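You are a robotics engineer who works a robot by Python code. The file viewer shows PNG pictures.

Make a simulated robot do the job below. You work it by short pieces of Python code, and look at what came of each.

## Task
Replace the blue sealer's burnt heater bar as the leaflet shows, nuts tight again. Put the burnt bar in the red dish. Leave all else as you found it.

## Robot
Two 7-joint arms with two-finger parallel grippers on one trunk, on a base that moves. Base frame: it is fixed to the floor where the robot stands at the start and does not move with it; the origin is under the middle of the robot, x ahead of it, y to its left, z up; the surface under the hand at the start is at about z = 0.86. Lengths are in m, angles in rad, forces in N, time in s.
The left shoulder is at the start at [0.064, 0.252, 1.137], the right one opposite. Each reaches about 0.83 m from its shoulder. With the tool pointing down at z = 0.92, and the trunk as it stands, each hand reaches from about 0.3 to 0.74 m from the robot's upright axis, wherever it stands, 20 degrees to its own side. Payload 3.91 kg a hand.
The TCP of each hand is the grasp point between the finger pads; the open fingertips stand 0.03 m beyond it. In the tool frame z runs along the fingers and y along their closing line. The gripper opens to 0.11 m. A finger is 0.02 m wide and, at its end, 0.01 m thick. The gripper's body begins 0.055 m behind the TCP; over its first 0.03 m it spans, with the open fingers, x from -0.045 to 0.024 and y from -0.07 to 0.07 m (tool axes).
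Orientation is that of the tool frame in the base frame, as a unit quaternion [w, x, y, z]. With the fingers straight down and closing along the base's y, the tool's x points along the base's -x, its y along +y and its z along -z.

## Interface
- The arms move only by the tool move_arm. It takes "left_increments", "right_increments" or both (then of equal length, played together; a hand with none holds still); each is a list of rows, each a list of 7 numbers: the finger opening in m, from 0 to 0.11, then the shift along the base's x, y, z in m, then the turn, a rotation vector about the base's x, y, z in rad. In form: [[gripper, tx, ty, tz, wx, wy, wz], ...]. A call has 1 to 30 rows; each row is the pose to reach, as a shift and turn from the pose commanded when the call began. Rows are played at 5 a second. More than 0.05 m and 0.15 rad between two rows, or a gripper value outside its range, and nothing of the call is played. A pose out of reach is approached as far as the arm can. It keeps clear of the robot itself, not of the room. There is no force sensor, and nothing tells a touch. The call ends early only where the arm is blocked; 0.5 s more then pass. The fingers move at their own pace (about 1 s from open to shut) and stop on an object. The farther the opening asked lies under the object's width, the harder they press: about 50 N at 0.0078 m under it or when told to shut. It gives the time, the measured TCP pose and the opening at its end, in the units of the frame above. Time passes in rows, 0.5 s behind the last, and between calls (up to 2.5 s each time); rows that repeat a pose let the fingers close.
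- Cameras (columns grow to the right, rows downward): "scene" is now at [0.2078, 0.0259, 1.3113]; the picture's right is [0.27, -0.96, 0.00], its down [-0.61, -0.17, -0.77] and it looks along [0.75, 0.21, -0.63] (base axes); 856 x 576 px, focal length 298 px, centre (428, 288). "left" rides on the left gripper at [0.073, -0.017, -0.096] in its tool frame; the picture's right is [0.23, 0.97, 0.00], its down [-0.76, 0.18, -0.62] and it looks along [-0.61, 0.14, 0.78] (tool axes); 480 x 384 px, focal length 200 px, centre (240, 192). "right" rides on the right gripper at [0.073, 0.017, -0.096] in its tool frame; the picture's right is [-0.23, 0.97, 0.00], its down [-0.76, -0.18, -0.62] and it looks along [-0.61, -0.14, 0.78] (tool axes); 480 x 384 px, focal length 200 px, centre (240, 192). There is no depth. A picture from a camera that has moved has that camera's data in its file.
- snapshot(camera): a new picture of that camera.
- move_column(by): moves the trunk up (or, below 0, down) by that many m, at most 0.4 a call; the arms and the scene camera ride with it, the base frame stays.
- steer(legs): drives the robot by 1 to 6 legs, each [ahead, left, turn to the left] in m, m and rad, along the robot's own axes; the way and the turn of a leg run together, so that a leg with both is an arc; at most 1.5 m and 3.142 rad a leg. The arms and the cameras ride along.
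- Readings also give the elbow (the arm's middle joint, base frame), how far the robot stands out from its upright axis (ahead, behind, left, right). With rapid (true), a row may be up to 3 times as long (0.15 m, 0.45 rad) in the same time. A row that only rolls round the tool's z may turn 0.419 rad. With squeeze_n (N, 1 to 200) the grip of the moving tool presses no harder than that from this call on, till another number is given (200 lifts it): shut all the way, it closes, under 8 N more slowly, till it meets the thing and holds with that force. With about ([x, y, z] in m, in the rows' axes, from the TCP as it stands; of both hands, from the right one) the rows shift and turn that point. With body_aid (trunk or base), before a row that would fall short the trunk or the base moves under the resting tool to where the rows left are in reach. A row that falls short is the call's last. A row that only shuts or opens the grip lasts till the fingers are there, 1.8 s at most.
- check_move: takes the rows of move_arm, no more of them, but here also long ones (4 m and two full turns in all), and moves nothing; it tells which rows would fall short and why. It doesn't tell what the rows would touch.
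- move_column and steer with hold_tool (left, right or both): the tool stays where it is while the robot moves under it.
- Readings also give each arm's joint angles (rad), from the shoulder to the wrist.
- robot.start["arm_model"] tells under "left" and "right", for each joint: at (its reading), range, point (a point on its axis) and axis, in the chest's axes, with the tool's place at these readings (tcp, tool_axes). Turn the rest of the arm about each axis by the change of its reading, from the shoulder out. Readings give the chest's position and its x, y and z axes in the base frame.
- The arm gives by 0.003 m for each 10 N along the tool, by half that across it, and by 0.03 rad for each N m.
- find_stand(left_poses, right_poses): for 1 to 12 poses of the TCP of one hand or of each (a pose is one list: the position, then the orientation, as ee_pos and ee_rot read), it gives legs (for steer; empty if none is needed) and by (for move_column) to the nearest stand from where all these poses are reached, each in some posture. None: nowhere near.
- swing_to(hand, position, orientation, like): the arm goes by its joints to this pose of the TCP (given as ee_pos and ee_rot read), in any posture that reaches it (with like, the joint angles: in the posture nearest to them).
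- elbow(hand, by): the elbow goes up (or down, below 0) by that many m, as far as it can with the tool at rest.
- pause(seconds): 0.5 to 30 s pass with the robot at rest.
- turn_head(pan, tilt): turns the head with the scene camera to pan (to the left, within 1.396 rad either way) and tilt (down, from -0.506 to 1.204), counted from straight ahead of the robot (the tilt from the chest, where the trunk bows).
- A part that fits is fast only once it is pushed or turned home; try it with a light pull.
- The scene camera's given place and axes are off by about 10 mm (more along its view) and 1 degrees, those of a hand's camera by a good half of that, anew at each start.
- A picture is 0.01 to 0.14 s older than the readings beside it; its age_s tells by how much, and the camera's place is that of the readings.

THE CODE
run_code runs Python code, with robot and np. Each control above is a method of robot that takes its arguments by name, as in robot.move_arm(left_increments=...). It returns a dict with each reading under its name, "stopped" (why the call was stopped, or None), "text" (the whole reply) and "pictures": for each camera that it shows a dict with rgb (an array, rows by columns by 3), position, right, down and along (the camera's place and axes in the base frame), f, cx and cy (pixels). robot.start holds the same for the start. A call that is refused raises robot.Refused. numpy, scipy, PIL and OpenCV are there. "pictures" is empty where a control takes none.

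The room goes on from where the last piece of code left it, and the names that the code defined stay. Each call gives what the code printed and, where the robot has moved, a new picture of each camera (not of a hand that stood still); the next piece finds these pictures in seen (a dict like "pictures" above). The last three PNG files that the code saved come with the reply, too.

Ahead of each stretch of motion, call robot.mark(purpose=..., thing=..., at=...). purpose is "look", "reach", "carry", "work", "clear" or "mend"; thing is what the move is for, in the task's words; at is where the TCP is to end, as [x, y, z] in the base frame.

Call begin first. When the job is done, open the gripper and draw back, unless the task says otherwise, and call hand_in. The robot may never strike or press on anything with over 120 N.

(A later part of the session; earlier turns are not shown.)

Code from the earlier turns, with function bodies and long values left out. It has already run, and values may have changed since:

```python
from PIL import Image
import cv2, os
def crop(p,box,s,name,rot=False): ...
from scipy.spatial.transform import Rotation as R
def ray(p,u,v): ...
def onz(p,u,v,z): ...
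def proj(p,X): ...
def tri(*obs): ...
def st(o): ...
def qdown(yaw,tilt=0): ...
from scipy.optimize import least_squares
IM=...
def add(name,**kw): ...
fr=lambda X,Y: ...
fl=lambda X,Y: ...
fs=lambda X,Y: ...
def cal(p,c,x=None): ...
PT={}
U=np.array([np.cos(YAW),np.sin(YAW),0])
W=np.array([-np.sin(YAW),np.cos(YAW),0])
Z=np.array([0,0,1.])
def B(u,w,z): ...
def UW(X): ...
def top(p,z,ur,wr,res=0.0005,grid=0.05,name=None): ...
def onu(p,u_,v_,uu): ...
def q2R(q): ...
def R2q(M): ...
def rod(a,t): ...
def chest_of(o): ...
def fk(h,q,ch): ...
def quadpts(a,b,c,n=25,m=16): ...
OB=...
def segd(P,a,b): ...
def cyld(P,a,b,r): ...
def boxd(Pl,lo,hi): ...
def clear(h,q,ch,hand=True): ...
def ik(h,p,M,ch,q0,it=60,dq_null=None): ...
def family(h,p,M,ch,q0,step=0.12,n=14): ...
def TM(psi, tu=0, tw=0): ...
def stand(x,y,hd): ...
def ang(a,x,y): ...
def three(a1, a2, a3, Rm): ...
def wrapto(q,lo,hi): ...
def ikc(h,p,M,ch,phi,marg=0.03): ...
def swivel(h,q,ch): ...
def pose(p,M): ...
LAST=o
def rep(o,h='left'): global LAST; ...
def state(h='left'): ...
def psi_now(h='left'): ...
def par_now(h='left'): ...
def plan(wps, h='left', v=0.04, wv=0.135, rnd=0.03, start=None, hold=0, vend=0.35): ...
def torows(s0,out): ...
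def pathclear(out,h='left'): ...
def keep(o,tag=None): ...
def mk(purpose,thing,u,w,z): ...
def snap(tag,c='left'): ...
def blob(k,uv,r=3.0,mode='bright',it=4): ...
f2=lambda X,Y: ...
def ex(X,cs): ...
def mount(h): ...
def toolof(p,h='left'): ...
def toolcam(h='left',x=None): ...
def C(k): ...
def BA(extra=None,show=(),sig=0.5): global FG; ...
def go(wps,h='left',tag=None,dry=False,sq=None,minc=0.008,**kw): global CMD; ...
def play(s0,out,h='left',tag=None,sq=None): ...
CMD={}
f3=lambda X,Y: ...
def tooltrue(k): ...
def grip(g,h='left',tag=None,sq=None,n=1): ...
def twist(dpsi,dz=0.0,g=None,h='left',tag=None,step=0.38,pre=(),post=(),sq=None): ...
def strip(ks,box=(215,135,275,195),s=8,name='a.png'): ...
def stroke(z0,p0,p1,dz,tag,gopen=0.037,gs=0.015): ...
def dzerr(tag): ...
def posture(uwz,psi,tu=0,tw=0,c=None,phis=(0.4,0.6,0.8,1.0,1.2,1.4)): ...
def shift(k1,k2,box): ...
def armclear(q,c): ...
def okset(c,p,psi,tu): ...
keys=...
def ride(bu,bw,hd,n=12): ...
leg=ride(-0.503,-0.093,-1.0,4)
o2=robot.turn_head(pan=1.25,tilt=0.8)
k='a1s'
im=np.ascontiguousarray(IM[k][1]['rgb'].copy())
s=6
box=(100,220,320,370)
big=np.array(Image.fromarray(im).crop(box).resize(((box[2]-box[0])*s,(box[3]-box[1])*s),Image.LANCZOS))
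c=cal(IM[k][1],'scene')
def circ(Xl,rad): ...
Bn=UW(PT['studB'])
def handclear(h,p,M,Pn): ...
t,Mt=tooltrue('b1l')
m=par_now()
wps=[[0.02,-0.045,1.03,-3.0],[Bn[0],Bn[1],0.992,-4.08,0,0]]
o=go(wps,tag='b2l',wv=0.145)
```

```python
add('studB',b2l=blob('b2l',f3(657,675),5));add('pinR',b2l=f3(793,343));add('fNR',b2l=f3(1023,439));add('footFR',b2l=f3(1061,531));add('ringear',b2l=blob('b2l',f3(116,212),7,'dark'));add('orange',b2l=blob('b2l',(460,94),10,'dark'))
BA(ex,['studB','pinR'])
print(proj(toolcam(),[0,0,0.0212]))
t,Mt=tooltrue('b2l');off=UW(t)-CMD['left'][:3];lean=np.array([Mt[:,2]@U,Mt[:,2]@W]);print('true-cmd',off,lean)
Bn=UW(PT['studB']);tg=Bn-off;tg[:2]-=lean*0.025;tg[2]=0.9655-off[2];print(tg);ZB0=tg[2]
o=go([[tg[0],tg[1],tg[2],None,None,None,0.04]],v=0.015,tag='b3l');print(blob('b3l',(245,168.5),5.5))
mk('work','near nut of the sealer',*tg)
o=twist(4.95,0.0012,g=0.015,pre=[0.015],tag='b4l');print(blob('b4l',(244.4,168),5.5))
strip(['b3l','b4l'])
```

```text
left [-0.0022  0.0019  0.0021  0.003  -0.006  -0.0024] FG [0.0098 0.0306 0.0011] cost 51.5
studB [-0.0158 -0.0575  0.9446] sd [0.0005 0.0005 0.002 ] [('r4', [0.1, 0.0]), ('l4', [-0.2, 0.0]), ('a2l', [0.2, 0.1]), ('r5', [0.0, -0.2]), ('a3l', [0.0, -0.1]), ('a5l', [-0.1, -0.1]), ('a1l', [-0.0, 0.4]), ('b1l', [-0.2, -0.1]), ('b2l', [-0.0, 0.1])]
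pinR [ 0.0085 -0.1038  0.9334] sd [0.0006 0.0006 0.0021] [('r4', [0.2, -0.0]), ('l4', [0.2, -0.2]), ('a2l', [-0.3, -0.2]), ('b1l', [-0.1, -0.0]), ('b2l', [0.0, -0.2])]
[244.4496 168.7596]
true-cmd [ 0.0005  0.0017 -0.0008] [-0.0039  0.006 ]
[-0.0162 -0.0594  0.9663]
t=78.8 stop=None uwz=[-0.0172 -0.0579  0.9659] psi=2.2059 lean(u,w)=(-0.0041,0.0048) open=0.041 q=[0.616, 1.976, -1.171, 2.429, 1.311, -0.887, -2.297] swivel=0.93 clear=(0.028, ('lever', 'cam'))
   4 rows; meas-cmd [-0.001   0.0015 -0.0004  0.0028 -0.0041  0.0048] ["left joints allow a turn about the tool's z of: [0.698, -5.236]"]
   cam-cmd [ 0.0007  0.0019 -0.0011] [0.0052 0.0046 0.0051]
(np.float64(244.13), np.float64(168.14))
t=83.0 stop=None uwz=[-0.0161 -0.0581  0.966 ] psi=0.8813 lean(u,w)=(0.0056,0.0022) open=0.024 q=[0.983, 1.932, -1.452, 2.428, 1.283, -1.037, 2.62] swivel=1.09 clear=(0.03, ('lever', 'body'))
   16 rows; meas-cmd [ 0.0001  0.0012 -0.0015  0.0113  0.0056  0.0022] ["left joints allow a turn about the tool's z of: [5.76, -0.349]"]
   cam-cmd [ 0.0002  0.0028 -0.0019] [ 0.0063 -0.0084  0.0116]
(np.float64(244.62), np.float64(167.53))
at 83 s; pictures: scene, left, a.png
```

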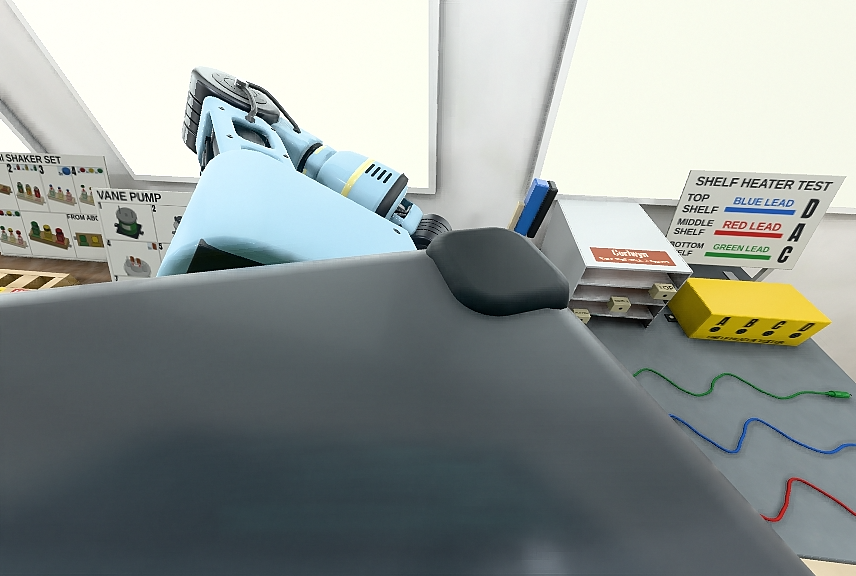

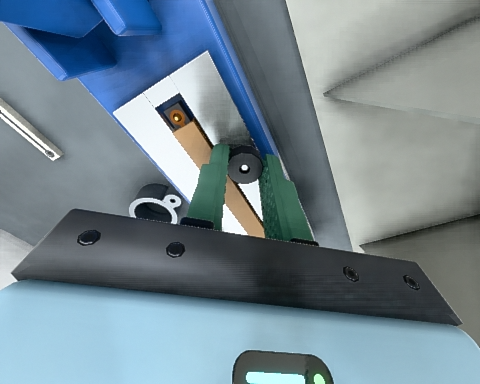

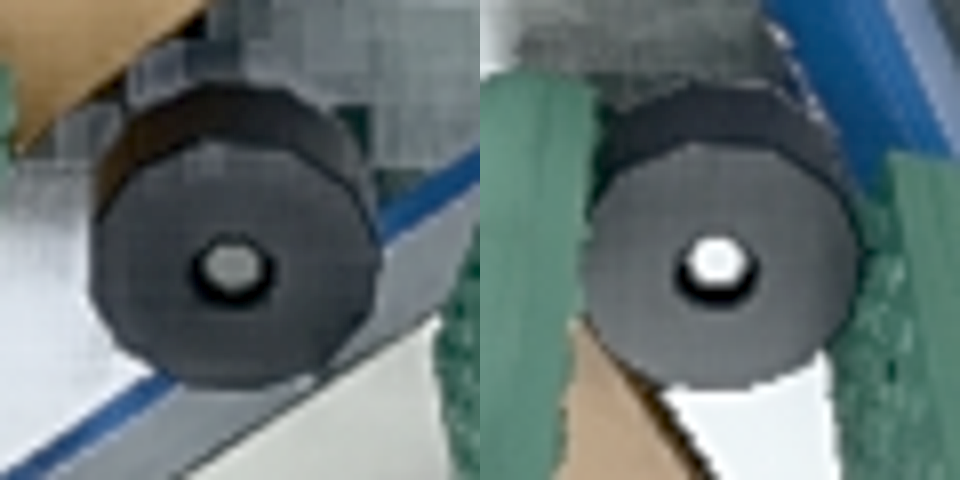

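```python
tags=['b4l']
for k in (1,2,3,4,5):
    tag=f'b{k+4}l';o=stroke(ZB0+0.00063*k,-4.08,0.87,0.004 if k>=3 else 0.0012,tag);tags.append(tag);e=dzerr(tag);print(k+1,'dz',e)
    if swivel('left',LAST['left_joint angles'],chest_of(LAST))>1.3: print('elbow low');break
    if k>=3 and e>-0.0022: break
strip(tags[-3:])
```

```text
t=87.1 stop=None uwz=[-0.016  -0.0585  0.9665] psi=2.2104 lean(u,w)=(-0.0031,0.0065) open=0.0226 q=[0.586, 1.967, -1.154, 2.421, 1.311, -0.888, -2.29] swivel=0.93 clear=(0.026, ('lever', 'cam'))
   16 rows; meas-cmd [ 0.0002  0.0008 -0.0004  0.0072 -0.0031  0.0065] ["left joints allow a turn about the tool's z of: [0.698, -5.236]"]
t=90.3 stop=None uwz=[-0.0161 -0.0578  0.968 ] psi=0.8769 lean(u,w)=(0.0056,0.0021) open=0.0225 q=[0.981, 1.936, -1.447, 2.429, 1.29, -1.035, 2.611] swivel=1.09 clear=(0.029, ('lever', 'body'))
   14 rows; meas-cmd [ 0.0001  0.0015 -0.0001  0.0069  0.0056  0.0021] ["left joints allow a turn about the tool's z of: [6.283, -0.349]"]
   cam-cmd [ 0.001   0.002  -0.0005] [ 0.0021 -0.0039  0.0056]
2 dz -0.0002977094296077176
t=94.4 stop=None uwz=[-0.0159 -0.0574  0.9682] psi=2.2122 lean(u,w)=(-0.0014,0.0055) open=0.0239 q=[0.604, 1.969, -1.161, 2.424, 1.314, -0.894, -2.293] swivel=0.94 clear=(0.026, ('lever', 'cam'))
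   16 rows; meas-cmd [ 0.0003  0.0019  0.0006  0.0091 -0.0014  0.0055] ["left joints allow a turn about the tool's z of: [0.698, -5.236]"]
t=97.7 stop=None uwz=[-0.0171 -0.0592  0.9703] psi=0.8831 lean(u,w)=(0.0011,0.0026) open=0.0239 q=[0.991, 1.936, -1.449, 2.429, 1.295, -1.044, 2.616] swivel=1.10 clear=(0.029, ('lever', 'body'))
   14 rows; meas-cmd [-0.0009  0.0002  0.0015  0.0131  0.0011  0.0026] ["left joints allow a turn about the tool's z of: [6.283, -0.349]"]
   cam-cmd [ 0.0009  0.0023 -0.0006] [ 0.004  -0.0015  0.0116]
3 dz 0.00046105699135268186
t=101.8 stop=None uwz=[-0.0165 -0.0579  0.9673] psi=2.2078 lean(u,w)=(-0.0024,0.0038) open=0.0243 q=[0.595, 1.969, -1.157, 2.423, 1.314, -0.892, -2.297] swivel=0.93 clear=(0.026, ('lever', 'cam'))
   16 rows; meas-cmd [-0.0003  0.0015 -0.0009  0.0046 -0.0024  0.0038] ["left joints allow a turn about the tool's z of: [0.698, -5.236]"]
t=105.0 stop=None uwz=[-0.0157 -0.059   0.9687] psi=0.8786 lean(u,w)=(0.0037,0.0014) open=0.0243 q=[0.965, 1.934, -1.433, 2.429, 1.292, -1.037, 2.62] swivel=1.09 clear=(0.03, ('lever', 'body'))
   14 rows; meas-cmd [ 0.0005  0.0004 -0.0035  0.0086  0.0037  0.0014] ["left joints allow a turn about the tool's z of: [5.585, -0.349]"]
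   cam-cmd [-0.0004  0.0023 -0.0035] [ 0.0047 -0.0052  0.0107]
4 dz -0.0034990828009713315
t=109.1 stop=None uwz=[-0.0166 -0.0575  0.9682] psi=2.2104 lean(u,w)=(0.0003,0.0045) open=0.0229 q=[0.609, 1.976, -1.168, 2.428, 1.312, -0.887, -2.293] swivel=0.93 clear=(0.027, ('lever', 'cam'))
   16 rows; meas-cmd [-0.0004  0.0019 -0.0006  0.0072  0.0003  0.0045] ["left joints allow a turn about the tool's z of: [0.698, -5.236]"]
t=112.3 stop=None uwz=[-0.0156 -0.0569  0.9686] psi=0.8769 lean(u,w)=(0.0000,0.0000) open=0.0228 q=[0.969, 1.948, -1.431, 2.435, 1.297, -1.025, 2.609] swivel=1.08 clear=(0.03, ('lever', 'body'))
   14 rows; meas-cmd [ 0.0006  0.0025 -0.0042  0.0069  0.      0.    ] ["left joints allow a turn about the tool's z of: [5.585, -0.349]"]
   cam-cmd [ 0.0011  0.0013 -0.0046] [-0.0011 -0.0024  0.0086]
5 dz -0.004419838467073389
t=116.4 stop=None uwz=[-0.0154 -0.0583  0.9693] psi=2.2078 lean(u,w)=(-0.0041,0.0048) open=0.024 q=[0.632, 1.977, -1.175, 2.428, 1.326, -0.901, -2.309] swivel=0.94 clear=(0.027, ('lever', 'cam'))
   16 rows; meas-cmd [ 0.0008  0.001  -0.0001  0.0046 -0.0041  0.0048] ["left joints allow a turn about the tool's z of: [0.698, -5.236]"]
t=119.7 stop=None uwz=[-0.0162 -0.0579  0.9719] psi=0.8769 lean(u,w)=(0.0019,0.0007) open=0.024 q=[0.991, 1.946, -1.435, 2.436, 1.309, -1.047, 2.604] swivel=1.10 clear=(0.028, ('lever', 'body'))
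   14 rows; meas-cmd [-0.      0.0015 -0.0015  0.0069  0.0019  0.0007] ["left joints allow a turn about the tool's z of: [5.585, -0.349]"]
   cam-cmd [ 0.0006  0.0006 -0.0014] [ 0.0021 -0.0013  0.0075]
6 dz -0.001451764888458995
at 120 s; pictures: scene, left, a.png
```

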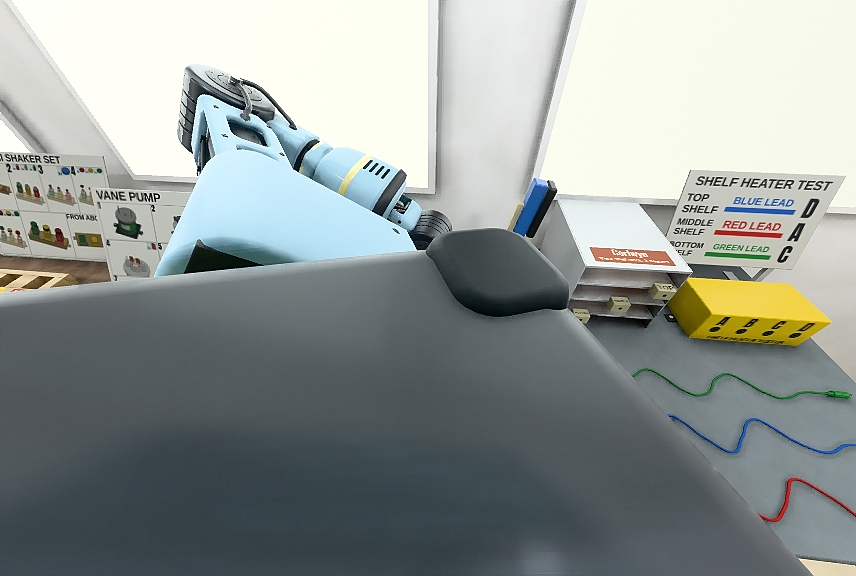

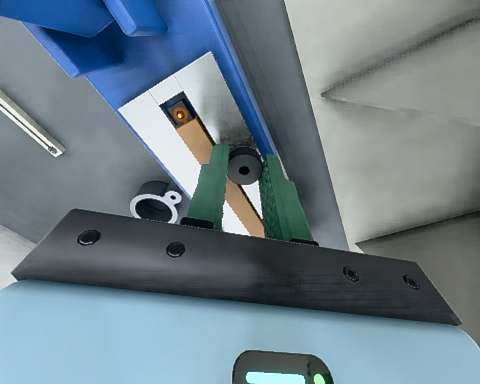

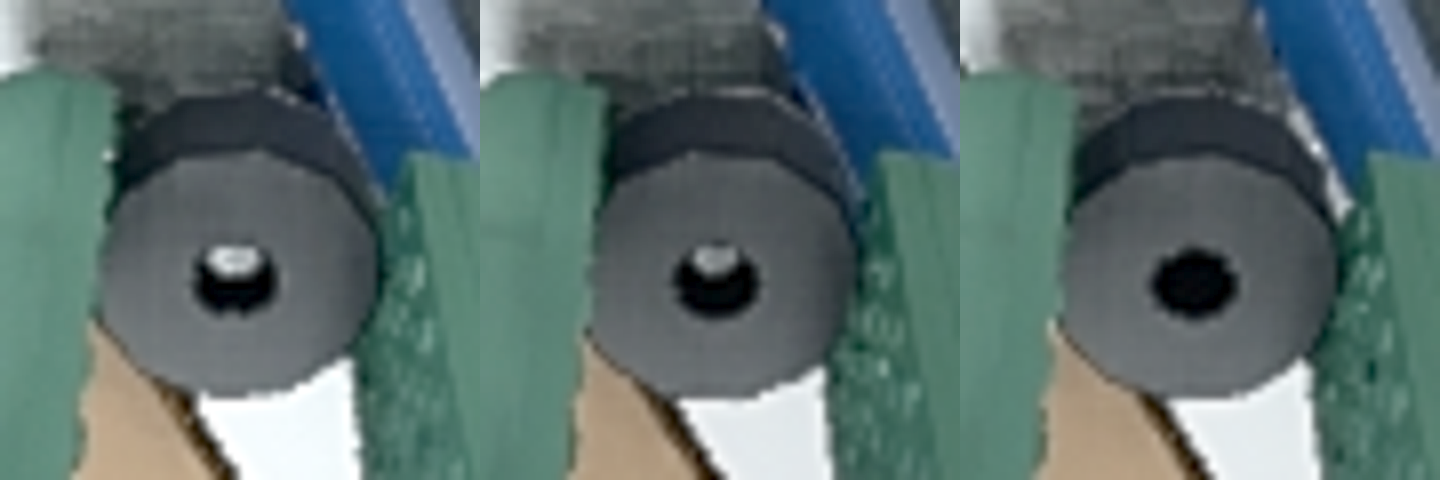

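```python
NB=[0.112,-0.085]
mk('carry','near nut of the sealer',NB[0],NB[1],0.893)
o=go([[None,None,0.993]],v=0.012,tag='b10l')
crop(IM['b10l'][1],(170,80,330,230),6,'a.png')
wps=[[0.05,-0.06,0.995,-0.6],[NB[0],NB[1],0.97,-1.3],[NB[0],NB[1],0.905,-1.57]]
go(wps,dry=True,wv=0.145)
```

```text
t=120.7 stop=None uwz=[-0.0173 -0.059   0.9915] psi=0.8741 lean(u,w)=(0.0007,-0.0019) open=0.024 q=[1.007, 1.983, -1.384, 2.459, 1.37, -1.084, 2.578] swivel=1.13 clear=(0.029, ('lever', 'body'))
   4 rows; meas-cmd [-0.0011  0.0004 -0.0015  0.0041  0.0007 -0.0019] ["left joints allow a turn about the tool's z of: [5.585, -0.349]"]
   cam-cmd [-0.0017  0.0012 -0.0008] [ 0.0018 -0.0031  0.0062]
19 rows (0.02, 'lever', 'body', array([ 0.006, -0.06 ,  0.994,  0.383])) every row is in reach
at 121 s; pictures: scene, left, a.png
```

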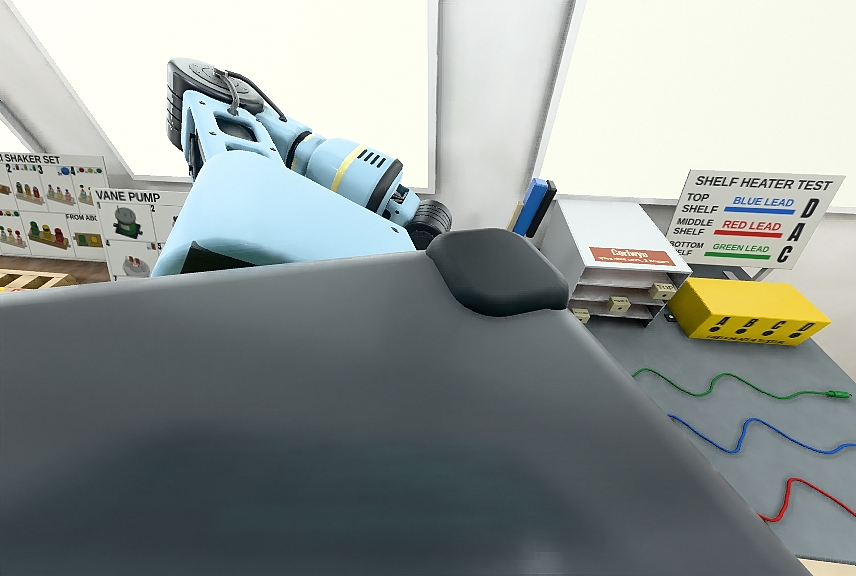

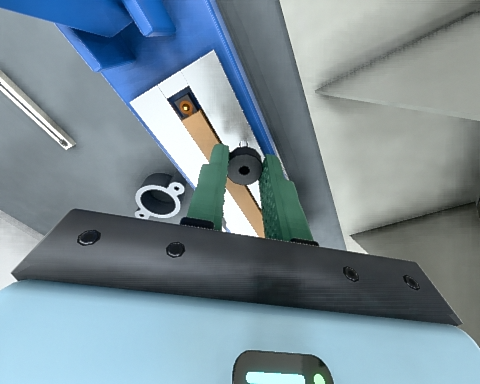

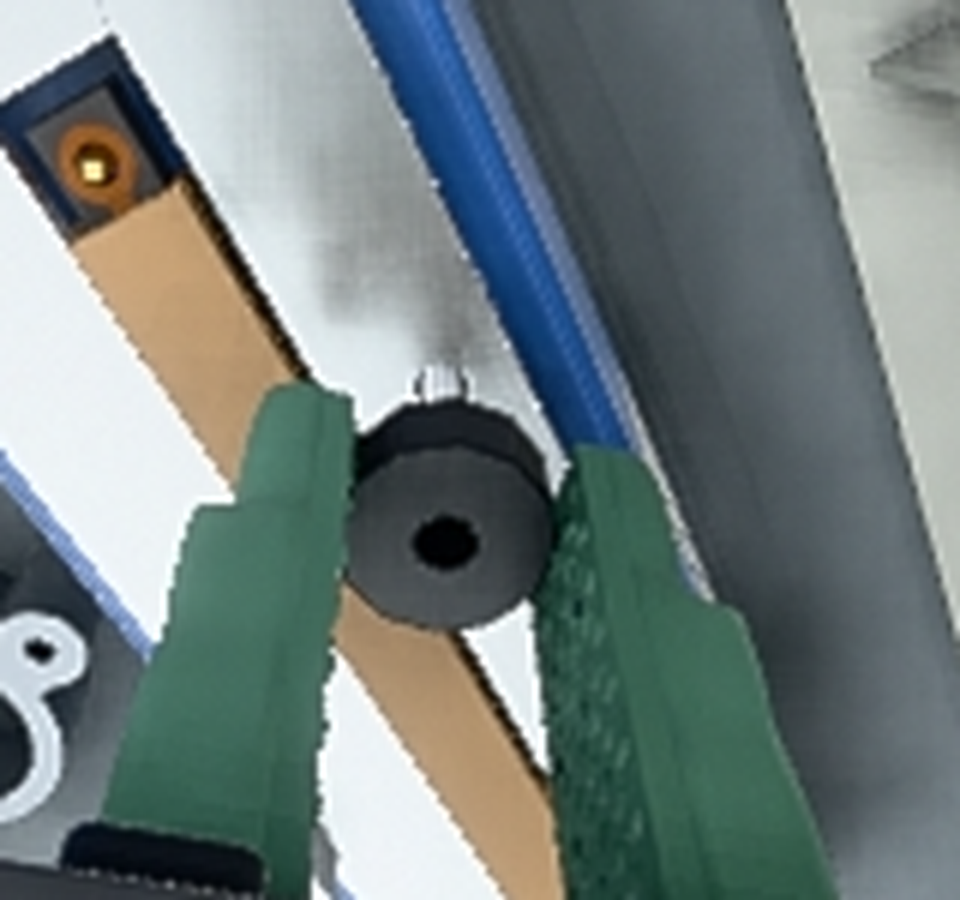

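```python
wps=[[0.045,-0.045,0.995,-0.5],[NB[0],NB[1],0.975,-1.35],[NB[0],NB[1],0.903,-1.57]]
s0,out=plan(wps,start=CMD['left'],wv=0.145);print(pathclear(out))
x=out[-1].copy();x[2]=0.896;y=x.copy();y[2]=0.8925
o=play(s0,list(out)+[x,y],tag='b11l')
NBZ=0.8925
```

```text
(0.024, 'lever', 'body', array([-0.001, -0.056,  0.994,  0.519]))
t=125.2 stop=None uwz=[ 0.1117 -0.0843  0.8935] psi=-1.5604 lean(u,w)=(-0.0002,-0.0028) open=0.024 q=[0.838, 1.688, -1.365, 1.864, 1.461, -0.925, -0.19] swivel=1.06 clear=(0.044, ('lever', 'body'))
   21 rows; meas-cmd [-0.0003  0.0007  0.001   0.0096 -0.0002 -0.0028] ["left joints allow a turn about the tool's z of: [2.793, -3.142]"]
   cam-cmd [0.0002 0.0008 0.0019] [-0.0026  0.0009  0.0097]
at 125 s; pictures: scene, left
```

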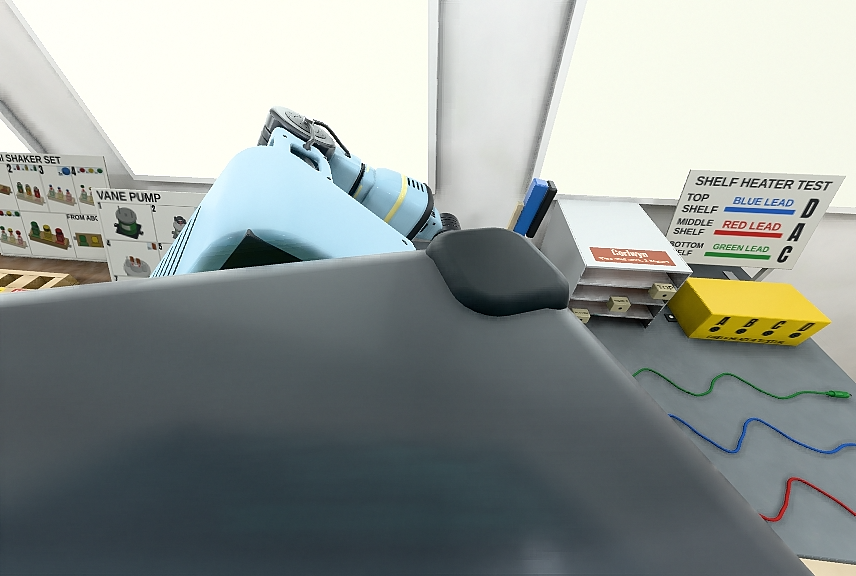

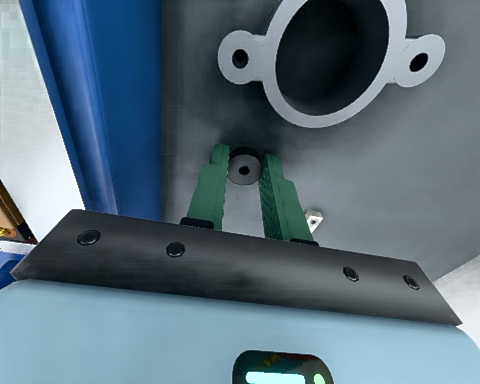

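```python
CMD['left'][3]+=0.008;CMD['left'][1]+=0.001;CMD['left'][2]-=0.0007
NBpose=CMD['left'].copy()
mk('clear','near nut of the sealer',NB[0],NB[1],0.97)
s0=CMD['left'].copy();x=s0.copy();x[2]+=0.0012;x[6]=0.04
o=play(s0,[x],tag='b12l')
CEN=(UW(PT['pinL'])+UW(PT['pinR']))/2;PS=-np.pi/2-0.0095;print(CEN)
mk('reach','frame of the sealer',CEN[0],CEN[1],0.9625)
o=go([[None,None,0.94,None,None,None,0.042],[NB[0]-0.01,NB[1]+0.01,1.005,None,0,0,0.06],[CEN[0],CEN[1],1.005,PS,0,0,0.09]],tag='c1l')
crop(IM['c1l'][1],(120,0,400,240),4.5,'a.png')
top(C('c1l'),0.9304,(-0.05,0.07),(-0.14,0.15),0.0002,0.01,name='b.png')
```

```text
t=125.9 stop=None uwz=[ 0.112  -0.0854  0.893 ] psi=-1.5604 lean(u,w)=(-0.0002,-0.0028) open=0.04 q=[0.836, 1.688, -1.365, 1.866, 1.459, -0.923, -0.188] swivel=1.05 clear=(0.044, ('lever', 'body'))
   1 rows; meas-cmd [-0.     -0.0014  0.      0.0016 -0.0002 -0.0028] ["left joints allow a turn about the tool's z of: [2.793, -3.142]"]
   cam-cmd [-0.0006 -0.0013 -0.001 ] [-0.0029  0.0001  0.0012]
[0.0096 0.0023 0.9333]
t=128.0 stop=None uwz=[0.0082 0.0017 1.0054] psi=-1.5832 lean(u,w)=(0.0052,-0.0061) open=0.09 q=[0.969, 2.208, -1.443, 2.417, 1.489, -0.941, -0.173] swivel=0.98 clear=(0.063, ('leaf', 'body'))
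   8 rows; meas-cmd [-0.0014 -0.0006  0.0004 -0.0028  0.0052 -0.0061] ["left joints allow a turn about the tool's z of: [2.793, -3.142]"]
   cam-cmd [ 0.0004 -0.      0.0014] [-0.0057 -0.0048 -0.003 ]
at 128 s; pictures: scene, left, a.png, b.png
```

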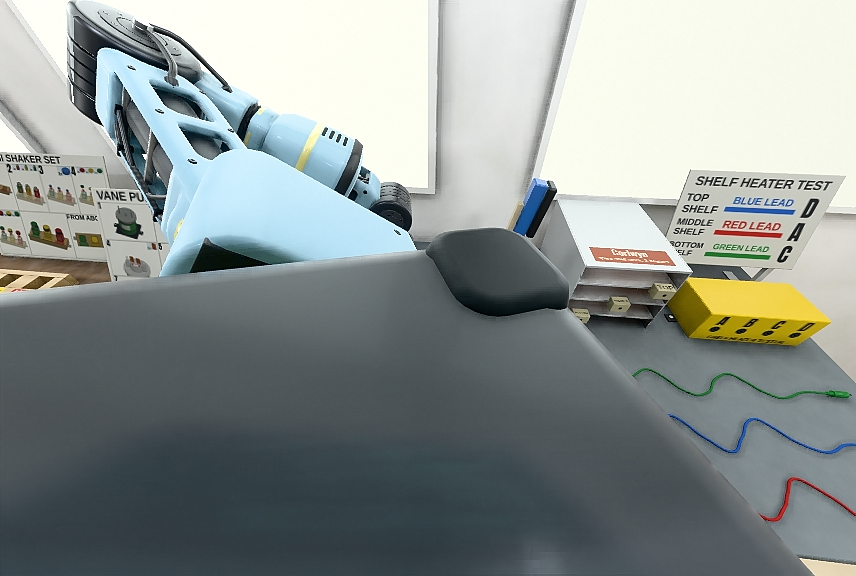

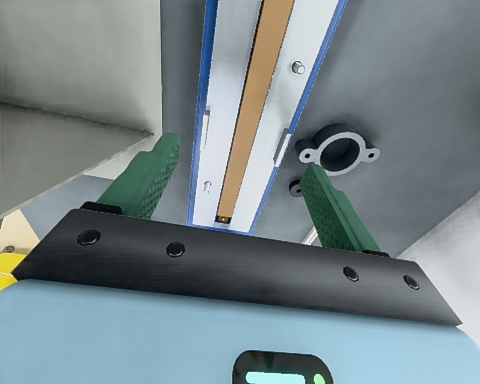

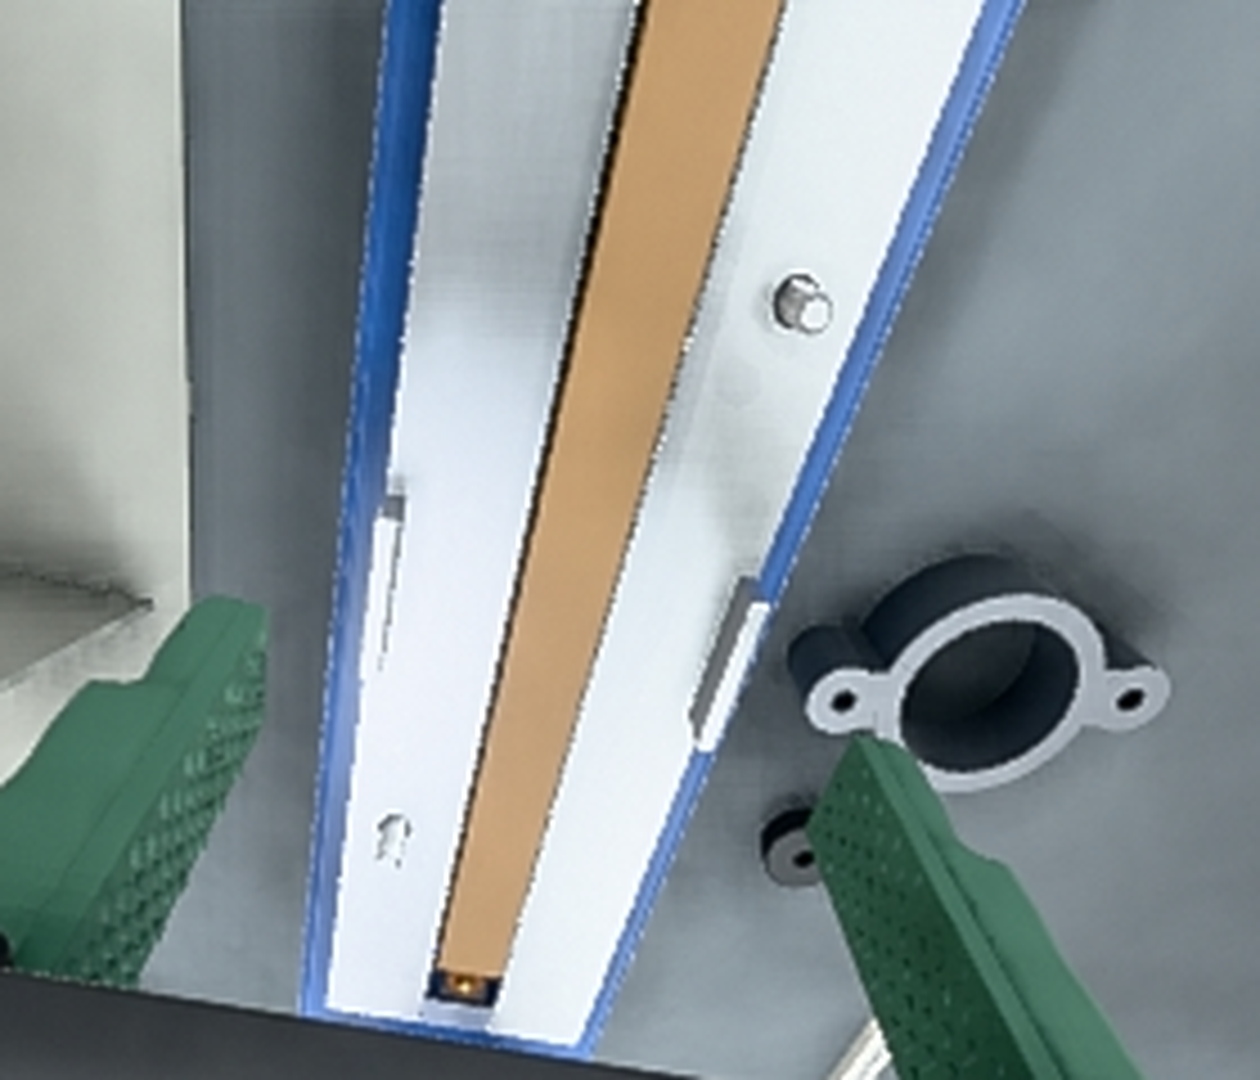

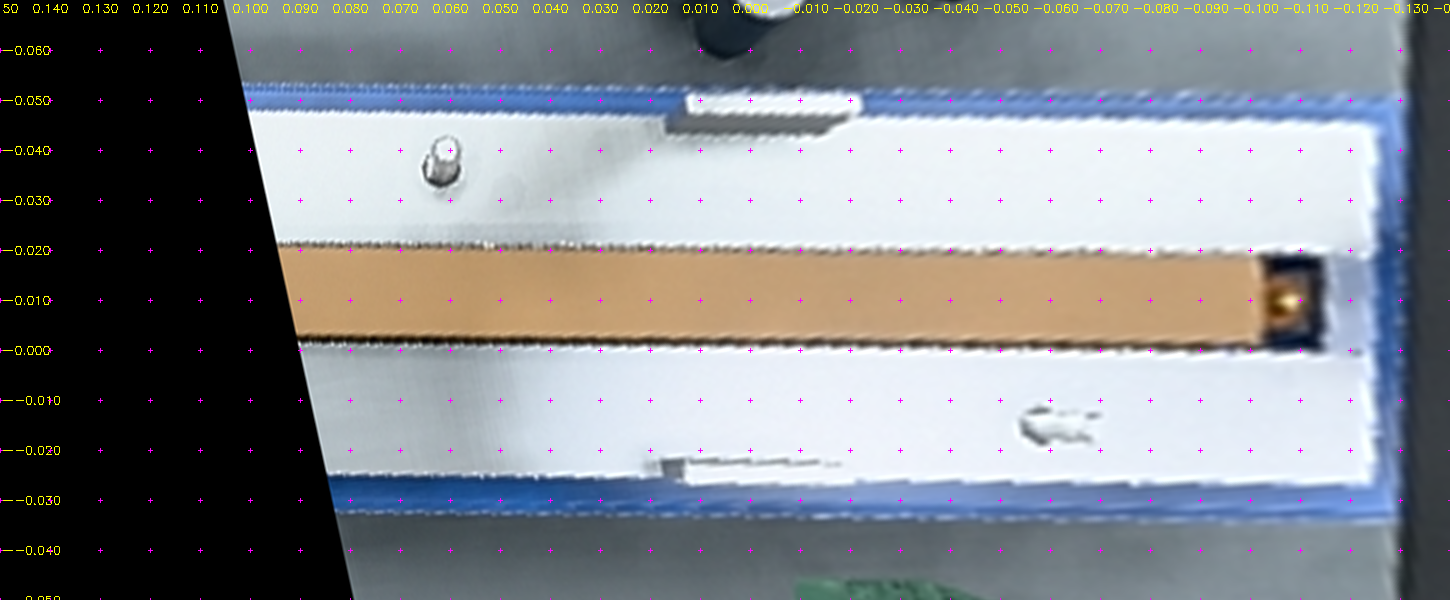

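```python
f4=lambda X,Y:(120+X/4.5,Y/4.5)
add('studA',c1l=f4(815,315));add('pinR',c1l=f4(464,984));add('ringear',c1l=blob('c1l',f4(844,700),4,'dark'))
add('ringear2',c1l=blob('c1l',f4(1130,698),4,'dark'),b1l=blob('b1l',f3(955,152),4,'dark'),b11l=blob('b11l',(418,62),11,'dark'));add('ringear',b11l=blob('b11l',(240,58),10,'dark'))
add('nbL',b11l=blob('b11l',(314,219),4,'dark'))
BA(ex,['studA','pinR','ringear','nbL'])
def trueoff(k):
    t,Mt=tooltrue(k);s=least_squares(lambda x:R.from_matrix(TM(*x)@Mt.T).as_rotvec(),CMD['left'][3:6]).x
    return np.r_[UW(t),s]
tp=trueoff('c1l');off=tp-CMD['left'][:6];print(tp,off)
CEN=(UW(PT['pinL'])+UW(PT['pinR']))/2
tg=np.r_[CEN[0],CEN[1],0.9628,PS,0,0]-off*[1,1,0.5,0.7,0.5,0.5];print(tg)
o=go([list(tg)+[0.086]],v=0.015,tag='c2l')
o=grip(0.064,tag='c3l');FRpose=CMD['left'].copy()
Image.fromarray(np.hstack([IM[k][1]['rgb'][:240,110:400] for k in('c2l','c3l')])).resize((1624,672),Image.LANCZOS).save('a.png')
```

```text
left [-0.0023  0.0019  0.0022  0.003  -0.0054 -0.0029] FG [0.0098 0.0305 0.0011] cost 53.2
studA [0.0354 0.0622 0.945 ] sd [0.0003 0.0003 0.002 ] [('r4', [-0.2, 0.1]), ('l4', [-0.2, 0.1]), ('sc4', [0.1, 0.4]), ('a2l', [0.1, 0.2]), ('r5', [0.2, -0.0]), ('sc5', [0.1, 0.3]), ('sc6', [0.2, 0.2]), ('a3l', [-0.1, 0.0]), ('a4l', [-0.2, -0.1]), ('a5l', [0.2, 0.0]), ('a6l', [0.2, -0.0]), ('a1l', [0.0, 0.2]), ('c1l', [-0.1, -0.2])]
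pinR [ 0.0087 -0.1036  0.9335] sd [0.0005 0.0005 0.002 ] [('r4', [0.2, -0.0]), ('l4', [0.2, -0.2]), ('a2l', [-0.3, -0.3]), ('b1l', [-0.1, -0.1]), ('b2l', [0.0, -0.3]), ('c1l', [-0.0, 0.2])]
ringear [ 0.0944 -0.023   0.8875] sd [0.0004 0.0004 0.0021] [('r4', [-0.1, -0.2]), ('l4', [0.3, 0.0]), ('sc4', [-0.0, 0.1]), ('a2l', [0.2, -0.0]), ('r5', [-0.0, 0.1]), ('r6', [0.1, 0.1]), ('a6l', [-0.6, -0.1]), ('a1l', [0.3, 0.3]), ('b1l', [0.0, -0.2]), ('b2l', [-0.1, 0.3]), ('c1l', [0.0, -0.2]), ('b11l', [0.1, 0.2])]
nbL [ 0.185  -0.126   0.8683] sd [0.0011 0.001  0.0025] [('r4', [0.1, 0.5]), ('l4', [0.1, 0.1]), ('sc4', [0.1, -0.0]), ('b1l', [-0.2, -0.1]), ('b11l', [-0.1, -0.0])]
[ 0.0096  0.0027  1.0066 -1.5831  0.0037 -0.0061] [ 0.0001  0.0004  0.0016 -0.0028  0.0037 -0.0061]
[ 0.0096  0.002   0.962  -1.5783 -0.0019  0.0031]
t=129.4 stop=None uwz=[0.0082 0.0017 0.9625] psi=-1.5860 lean(u,w)=(0.0017,0.0041) open=0.0861 q=[0.958, 2.101, -1.56, 2.368, 1.34, -0.871, -0.084] swivel=0.92 clear=(0.077, ('leaf', 'fore'))
   5 rows; meas-cmd [-0.0014 -0.0003  0.0005 -0.0077  0.0036  0.0011] ["left joints allow a turn about the tool's z of: [2.967, -3.142]"]
   cam-cmd [-0.0001  0.0006  0.0001] [-0.0011 -0.0024 -0.0049]
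t=129.9 stop=None uwz=[0.0082 0.0017 0.9624] psi=-1.5860 lean(u,w)=(0.0002,0.0028) open=0.0715 q=[0.956, 2.101, -1.56, 2.368, 1.342, -0.871, -0.084] swivel=0.92 clear=(0.077, ('leaf', 'fore'))
   1 rows; meas-cmd [-0.0014 -0.0003  0.0004 -0.0077  0.0021 -0.0002] ["left joints allow a turn about the tool's z of: [2.967, -3.142]"]
   cam-cmd [-0.0001  0.0006 -0.    ] [-0.0012 -0.0021 -0.0049]
at 130 s; pictures: scene, left, a.png
```

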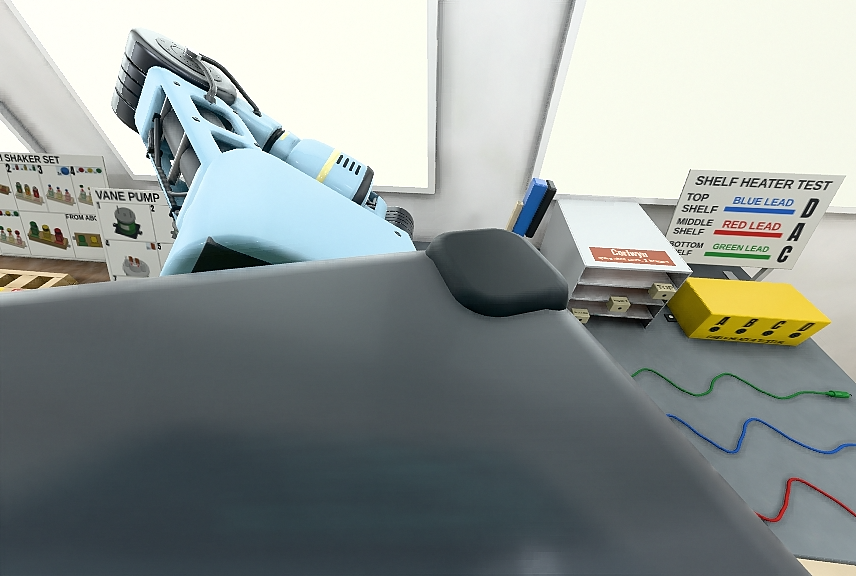

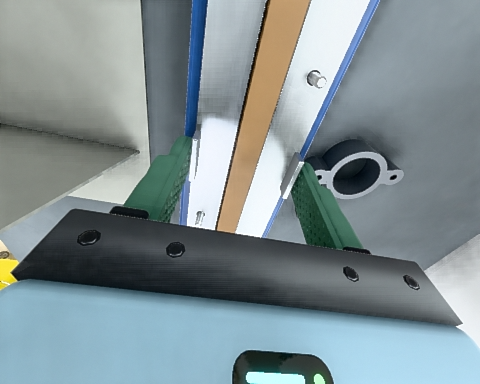

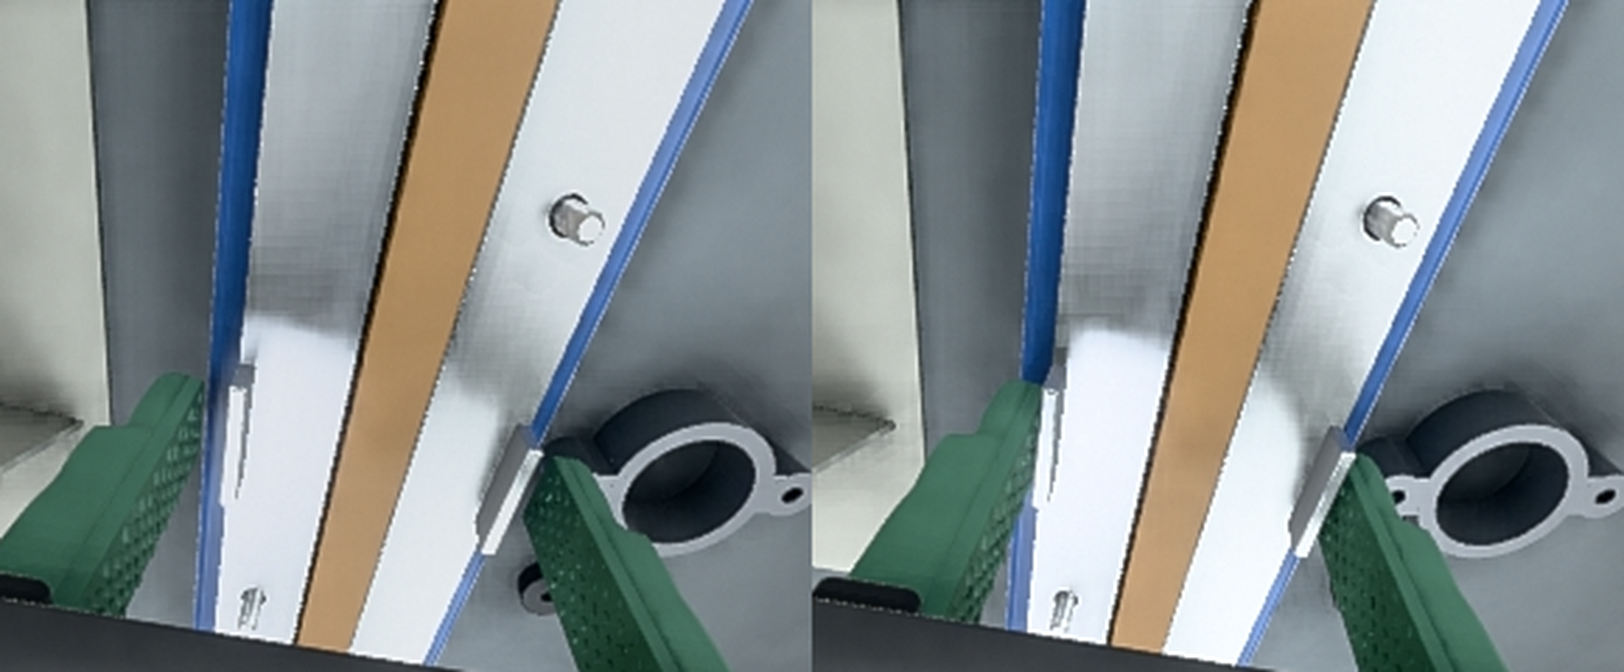

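```python
FS=[0.138,0.168]
mk('carry','frame of the sealer',FS[0],FS[1],0.893)
o=go([[None,None,0.997]],v=0.012,tag='c4l')
crop(IM['c4l'][1],(120,0,400,240),4.5,'a.png')
posture((*FS,0.893),PS,phis=(0.6,0.8,1.0,1.2,1.35))
```

```text
t=131.2 stop=None uwz=[0.0096 0.002  0.9982] psi=-1.5860 lean(u,w)=(0.0002,0.0028) open=0.0714 q=[0.965, 2.185, -1.459, 2.407, 1.466, -0.935, -0.157] swivel=0.97 clear=(0.066, ('leaf', 'body'))
   5 rows; meas-cmd [ 0.     -0.      0.0012 -0.0077  0.0021 -0.0002] ["left joints allow a turn about the tool's z of: [2.793, -3.142]"]
   cam-cmd [0.0002 0.0014 0.0019] [ 0.0001 -0.0017 -0.0053]
   0.6 (array([ 1.02,  2.05, -1.94,  1.68,  1.93, -0.59, -1.06]), (0.048, ('vane', 'cam')))
   0.8 (array([ 1.29,  2.11, -2.04,  1.68,  1.75, -0.74, -0.99]), (0.048, ('vane', 'cam')))
   1.0 (array([ 1.52,  2.18, -2.1 ,  1.68,  1.61, -0.9 , -0.97]), (0.048, ('vane', 'cam')))
   1.2 (array([ 1.73,  2.25, -2.12,  1.68,  1.48, -1.05, -0.97]), (0.043, ('leaf', 'fore')))
   1.35 (array([ 1.87,  2.31, -2.12,  1.68,  1.4 , -1.17, -0.99]), (0.013, ('leaf', 'fore')))
at 131 s; pictures: scene, left, a.png
```

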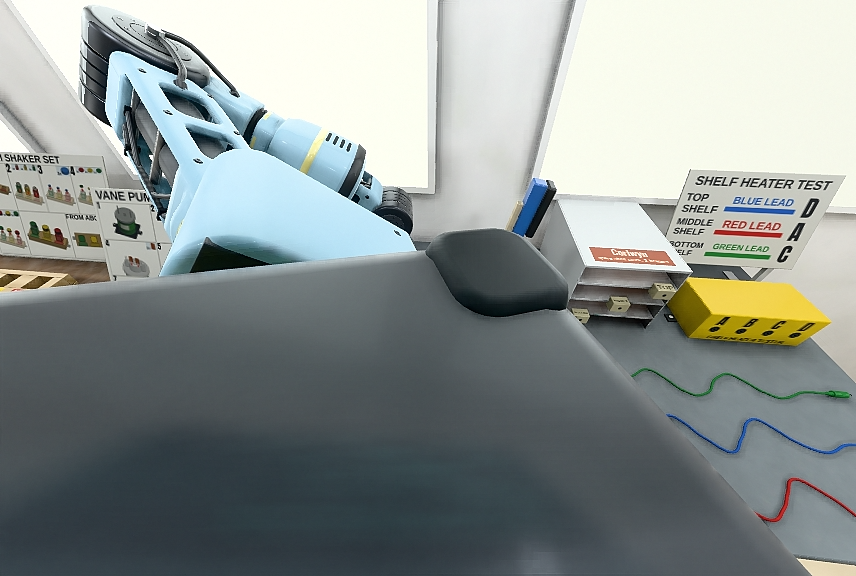

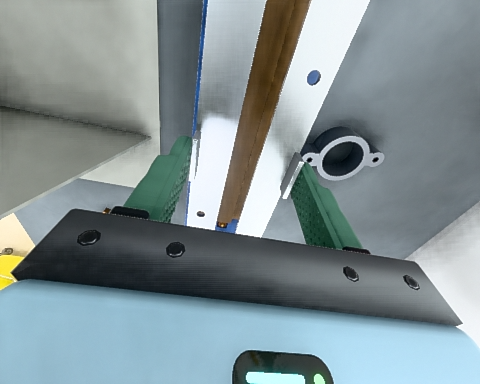

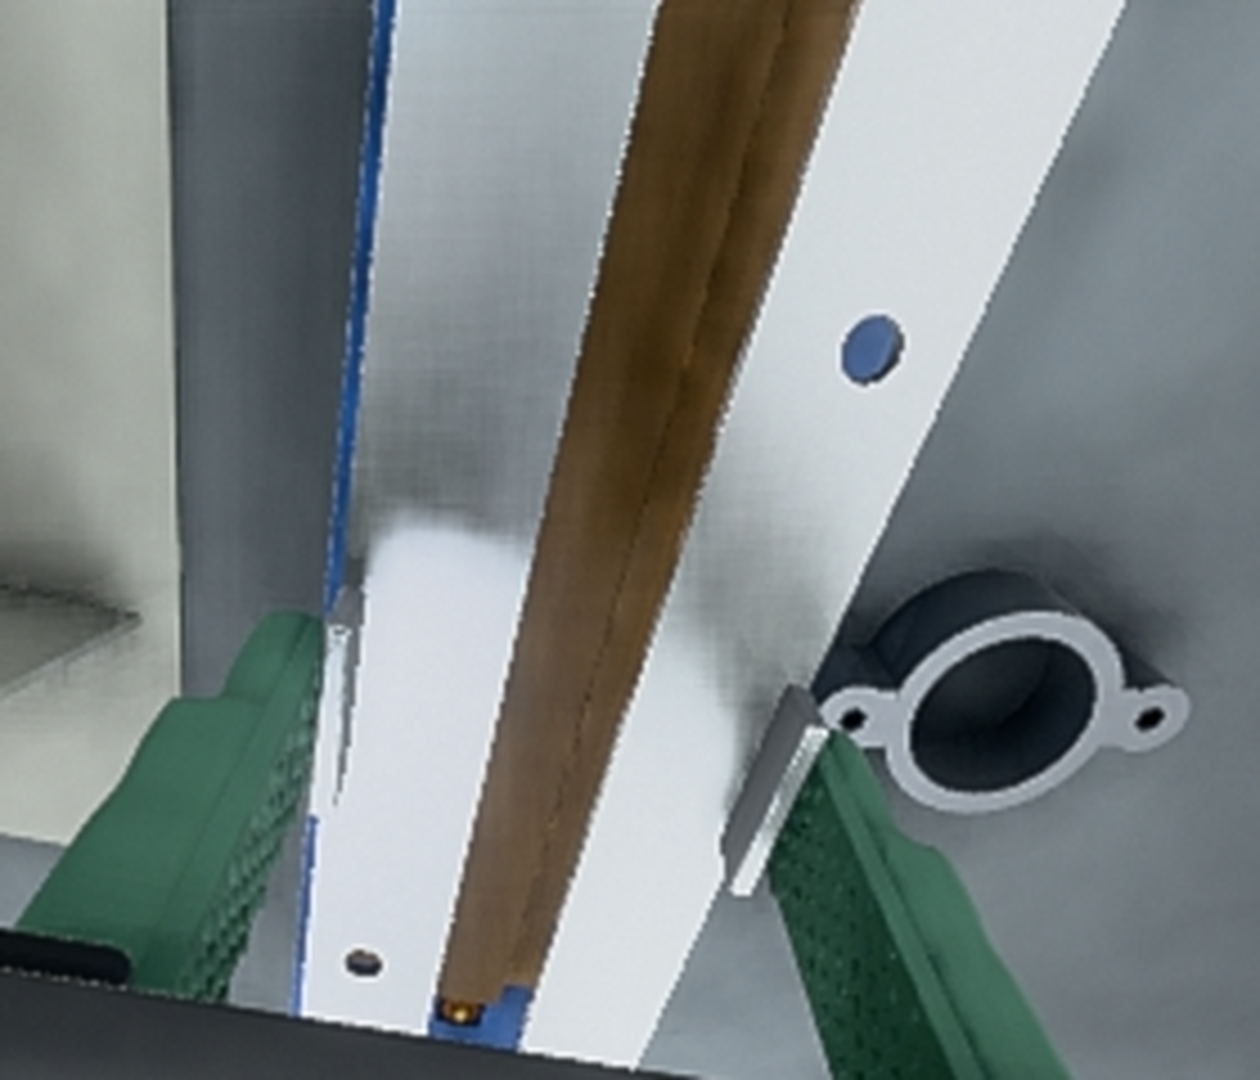

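```python
o=go([[FS[0]-0.005,FS[1]-0.006,0.997],[FS[0],FS[1],0.925]],tag='c5l')
crop(IM['c5l'][1],(0,0,480,260),3,'a.png')
```

```text
t=133.4 stop=None uwz=[0.139  0.1675 0.926 ] psi=-1.5860 lean(u,w)=(0.0002,0.0028) open=0.0714 q=[1.141, 2.154, -1.901, 1.737, 1.82, -0.754, -1.016] swivel=0.77 clear=(0.042, ('vane', 'cam'))
   9 rows; meas-cmd [ 0.001  -0.0005  0.001  -0.0077  0.0021 -0.0002] ["left joints allow a turn about the tool's z of: [1.92, -4.712]"]
   cam-cmd [ 0.0023  0.0009 -0.0011] [-0.0002 -0.0025 -0.0053]
at 133 s; pictures: scene, left, a.png
```

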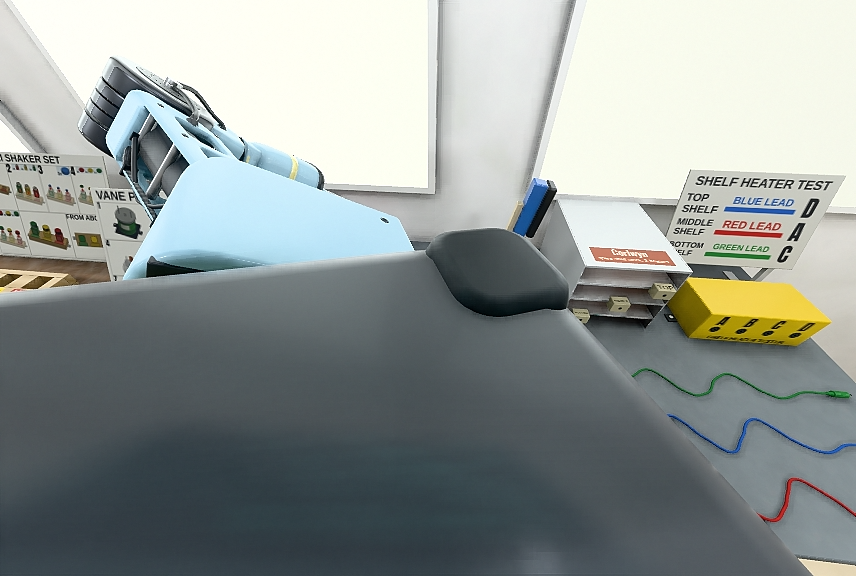

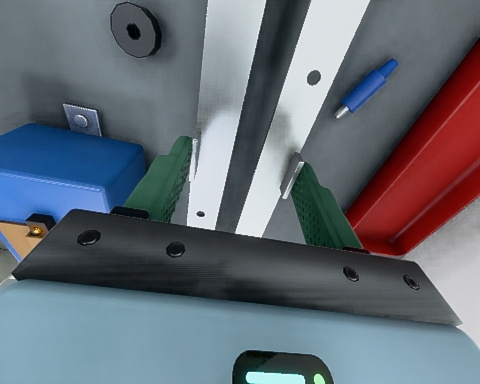

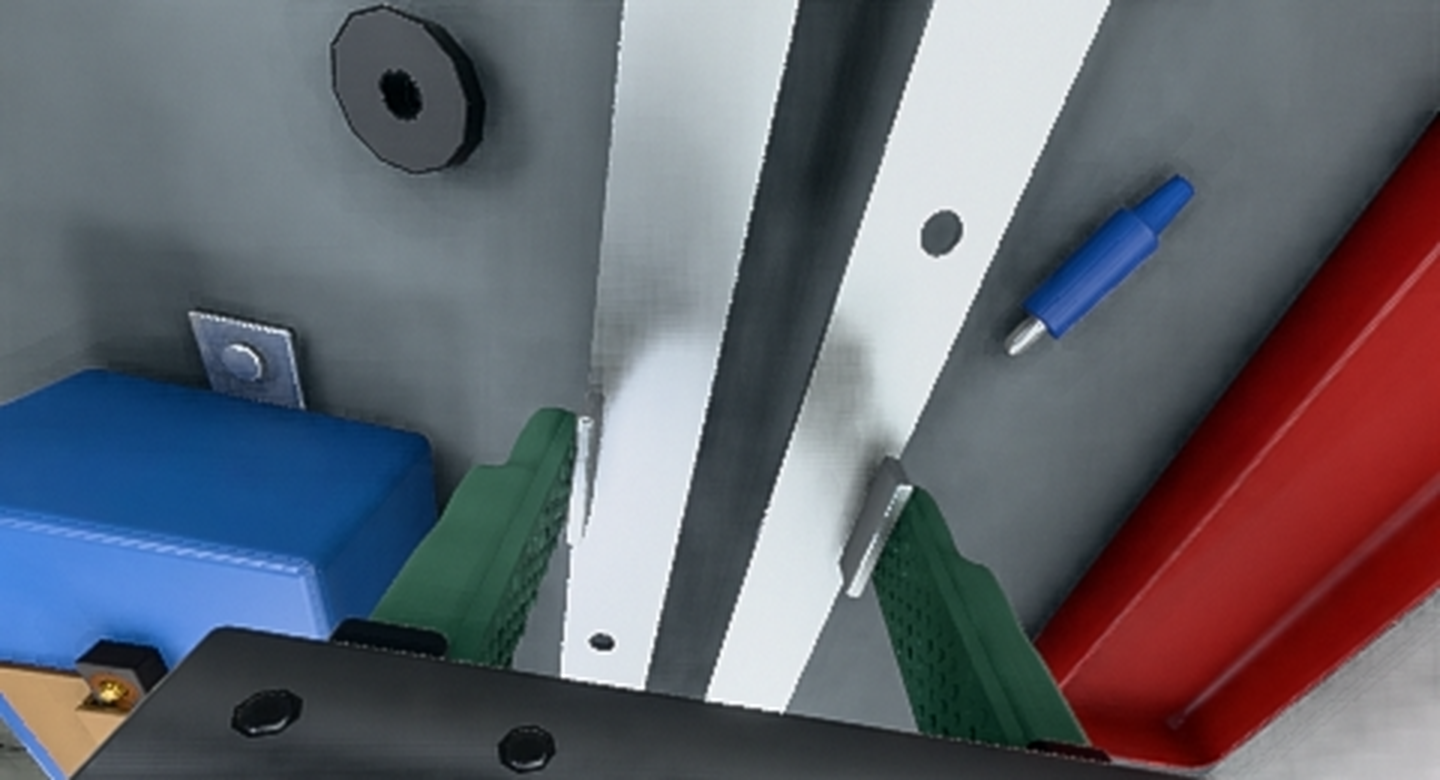

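```python
s0,out=plan([[None,None,0.899]],start=CMD['left'],v=0.015)
x=out[-1].copy();x[2]=0.8955;y=x.copy();y[2]=0.892
o=play(s0,list(out)+[x,y],tag='c6l')
add('tabN',c5l=(190/3,310/3));add('tabF',c5l=(292/3,329/3));add('pinL',c5l=(113/3,691/3))
crop(IM['c6l'][1],(0,0,480,260),3,'a.png')
```

```text
t=135.0 stop=None uwz=[0.1387 0.1665 0.8952] psi=-1.5860 lean(u,w)=(0.0017,0.0041) open=0.0714 q=[1.166, 2.08, -1.995, 1.686, 1.824, -0.677, -1.014] swivel=0.71 clear=(0.049, ('vane', 'cam'))
   6 rows; meas-cmd [ 0.0007 -0.0015  0.0032 -0.0077  0.0036  0.0011] ["left joints allow a turn about the tool's z of: [1.92, -4.712]"]
   cam-cmd [ 0.0014 -0.0004  0.0021] [-0.0016 -0.0043 -0.0049]
at 135 s; pictures: scene, left, a.png
```

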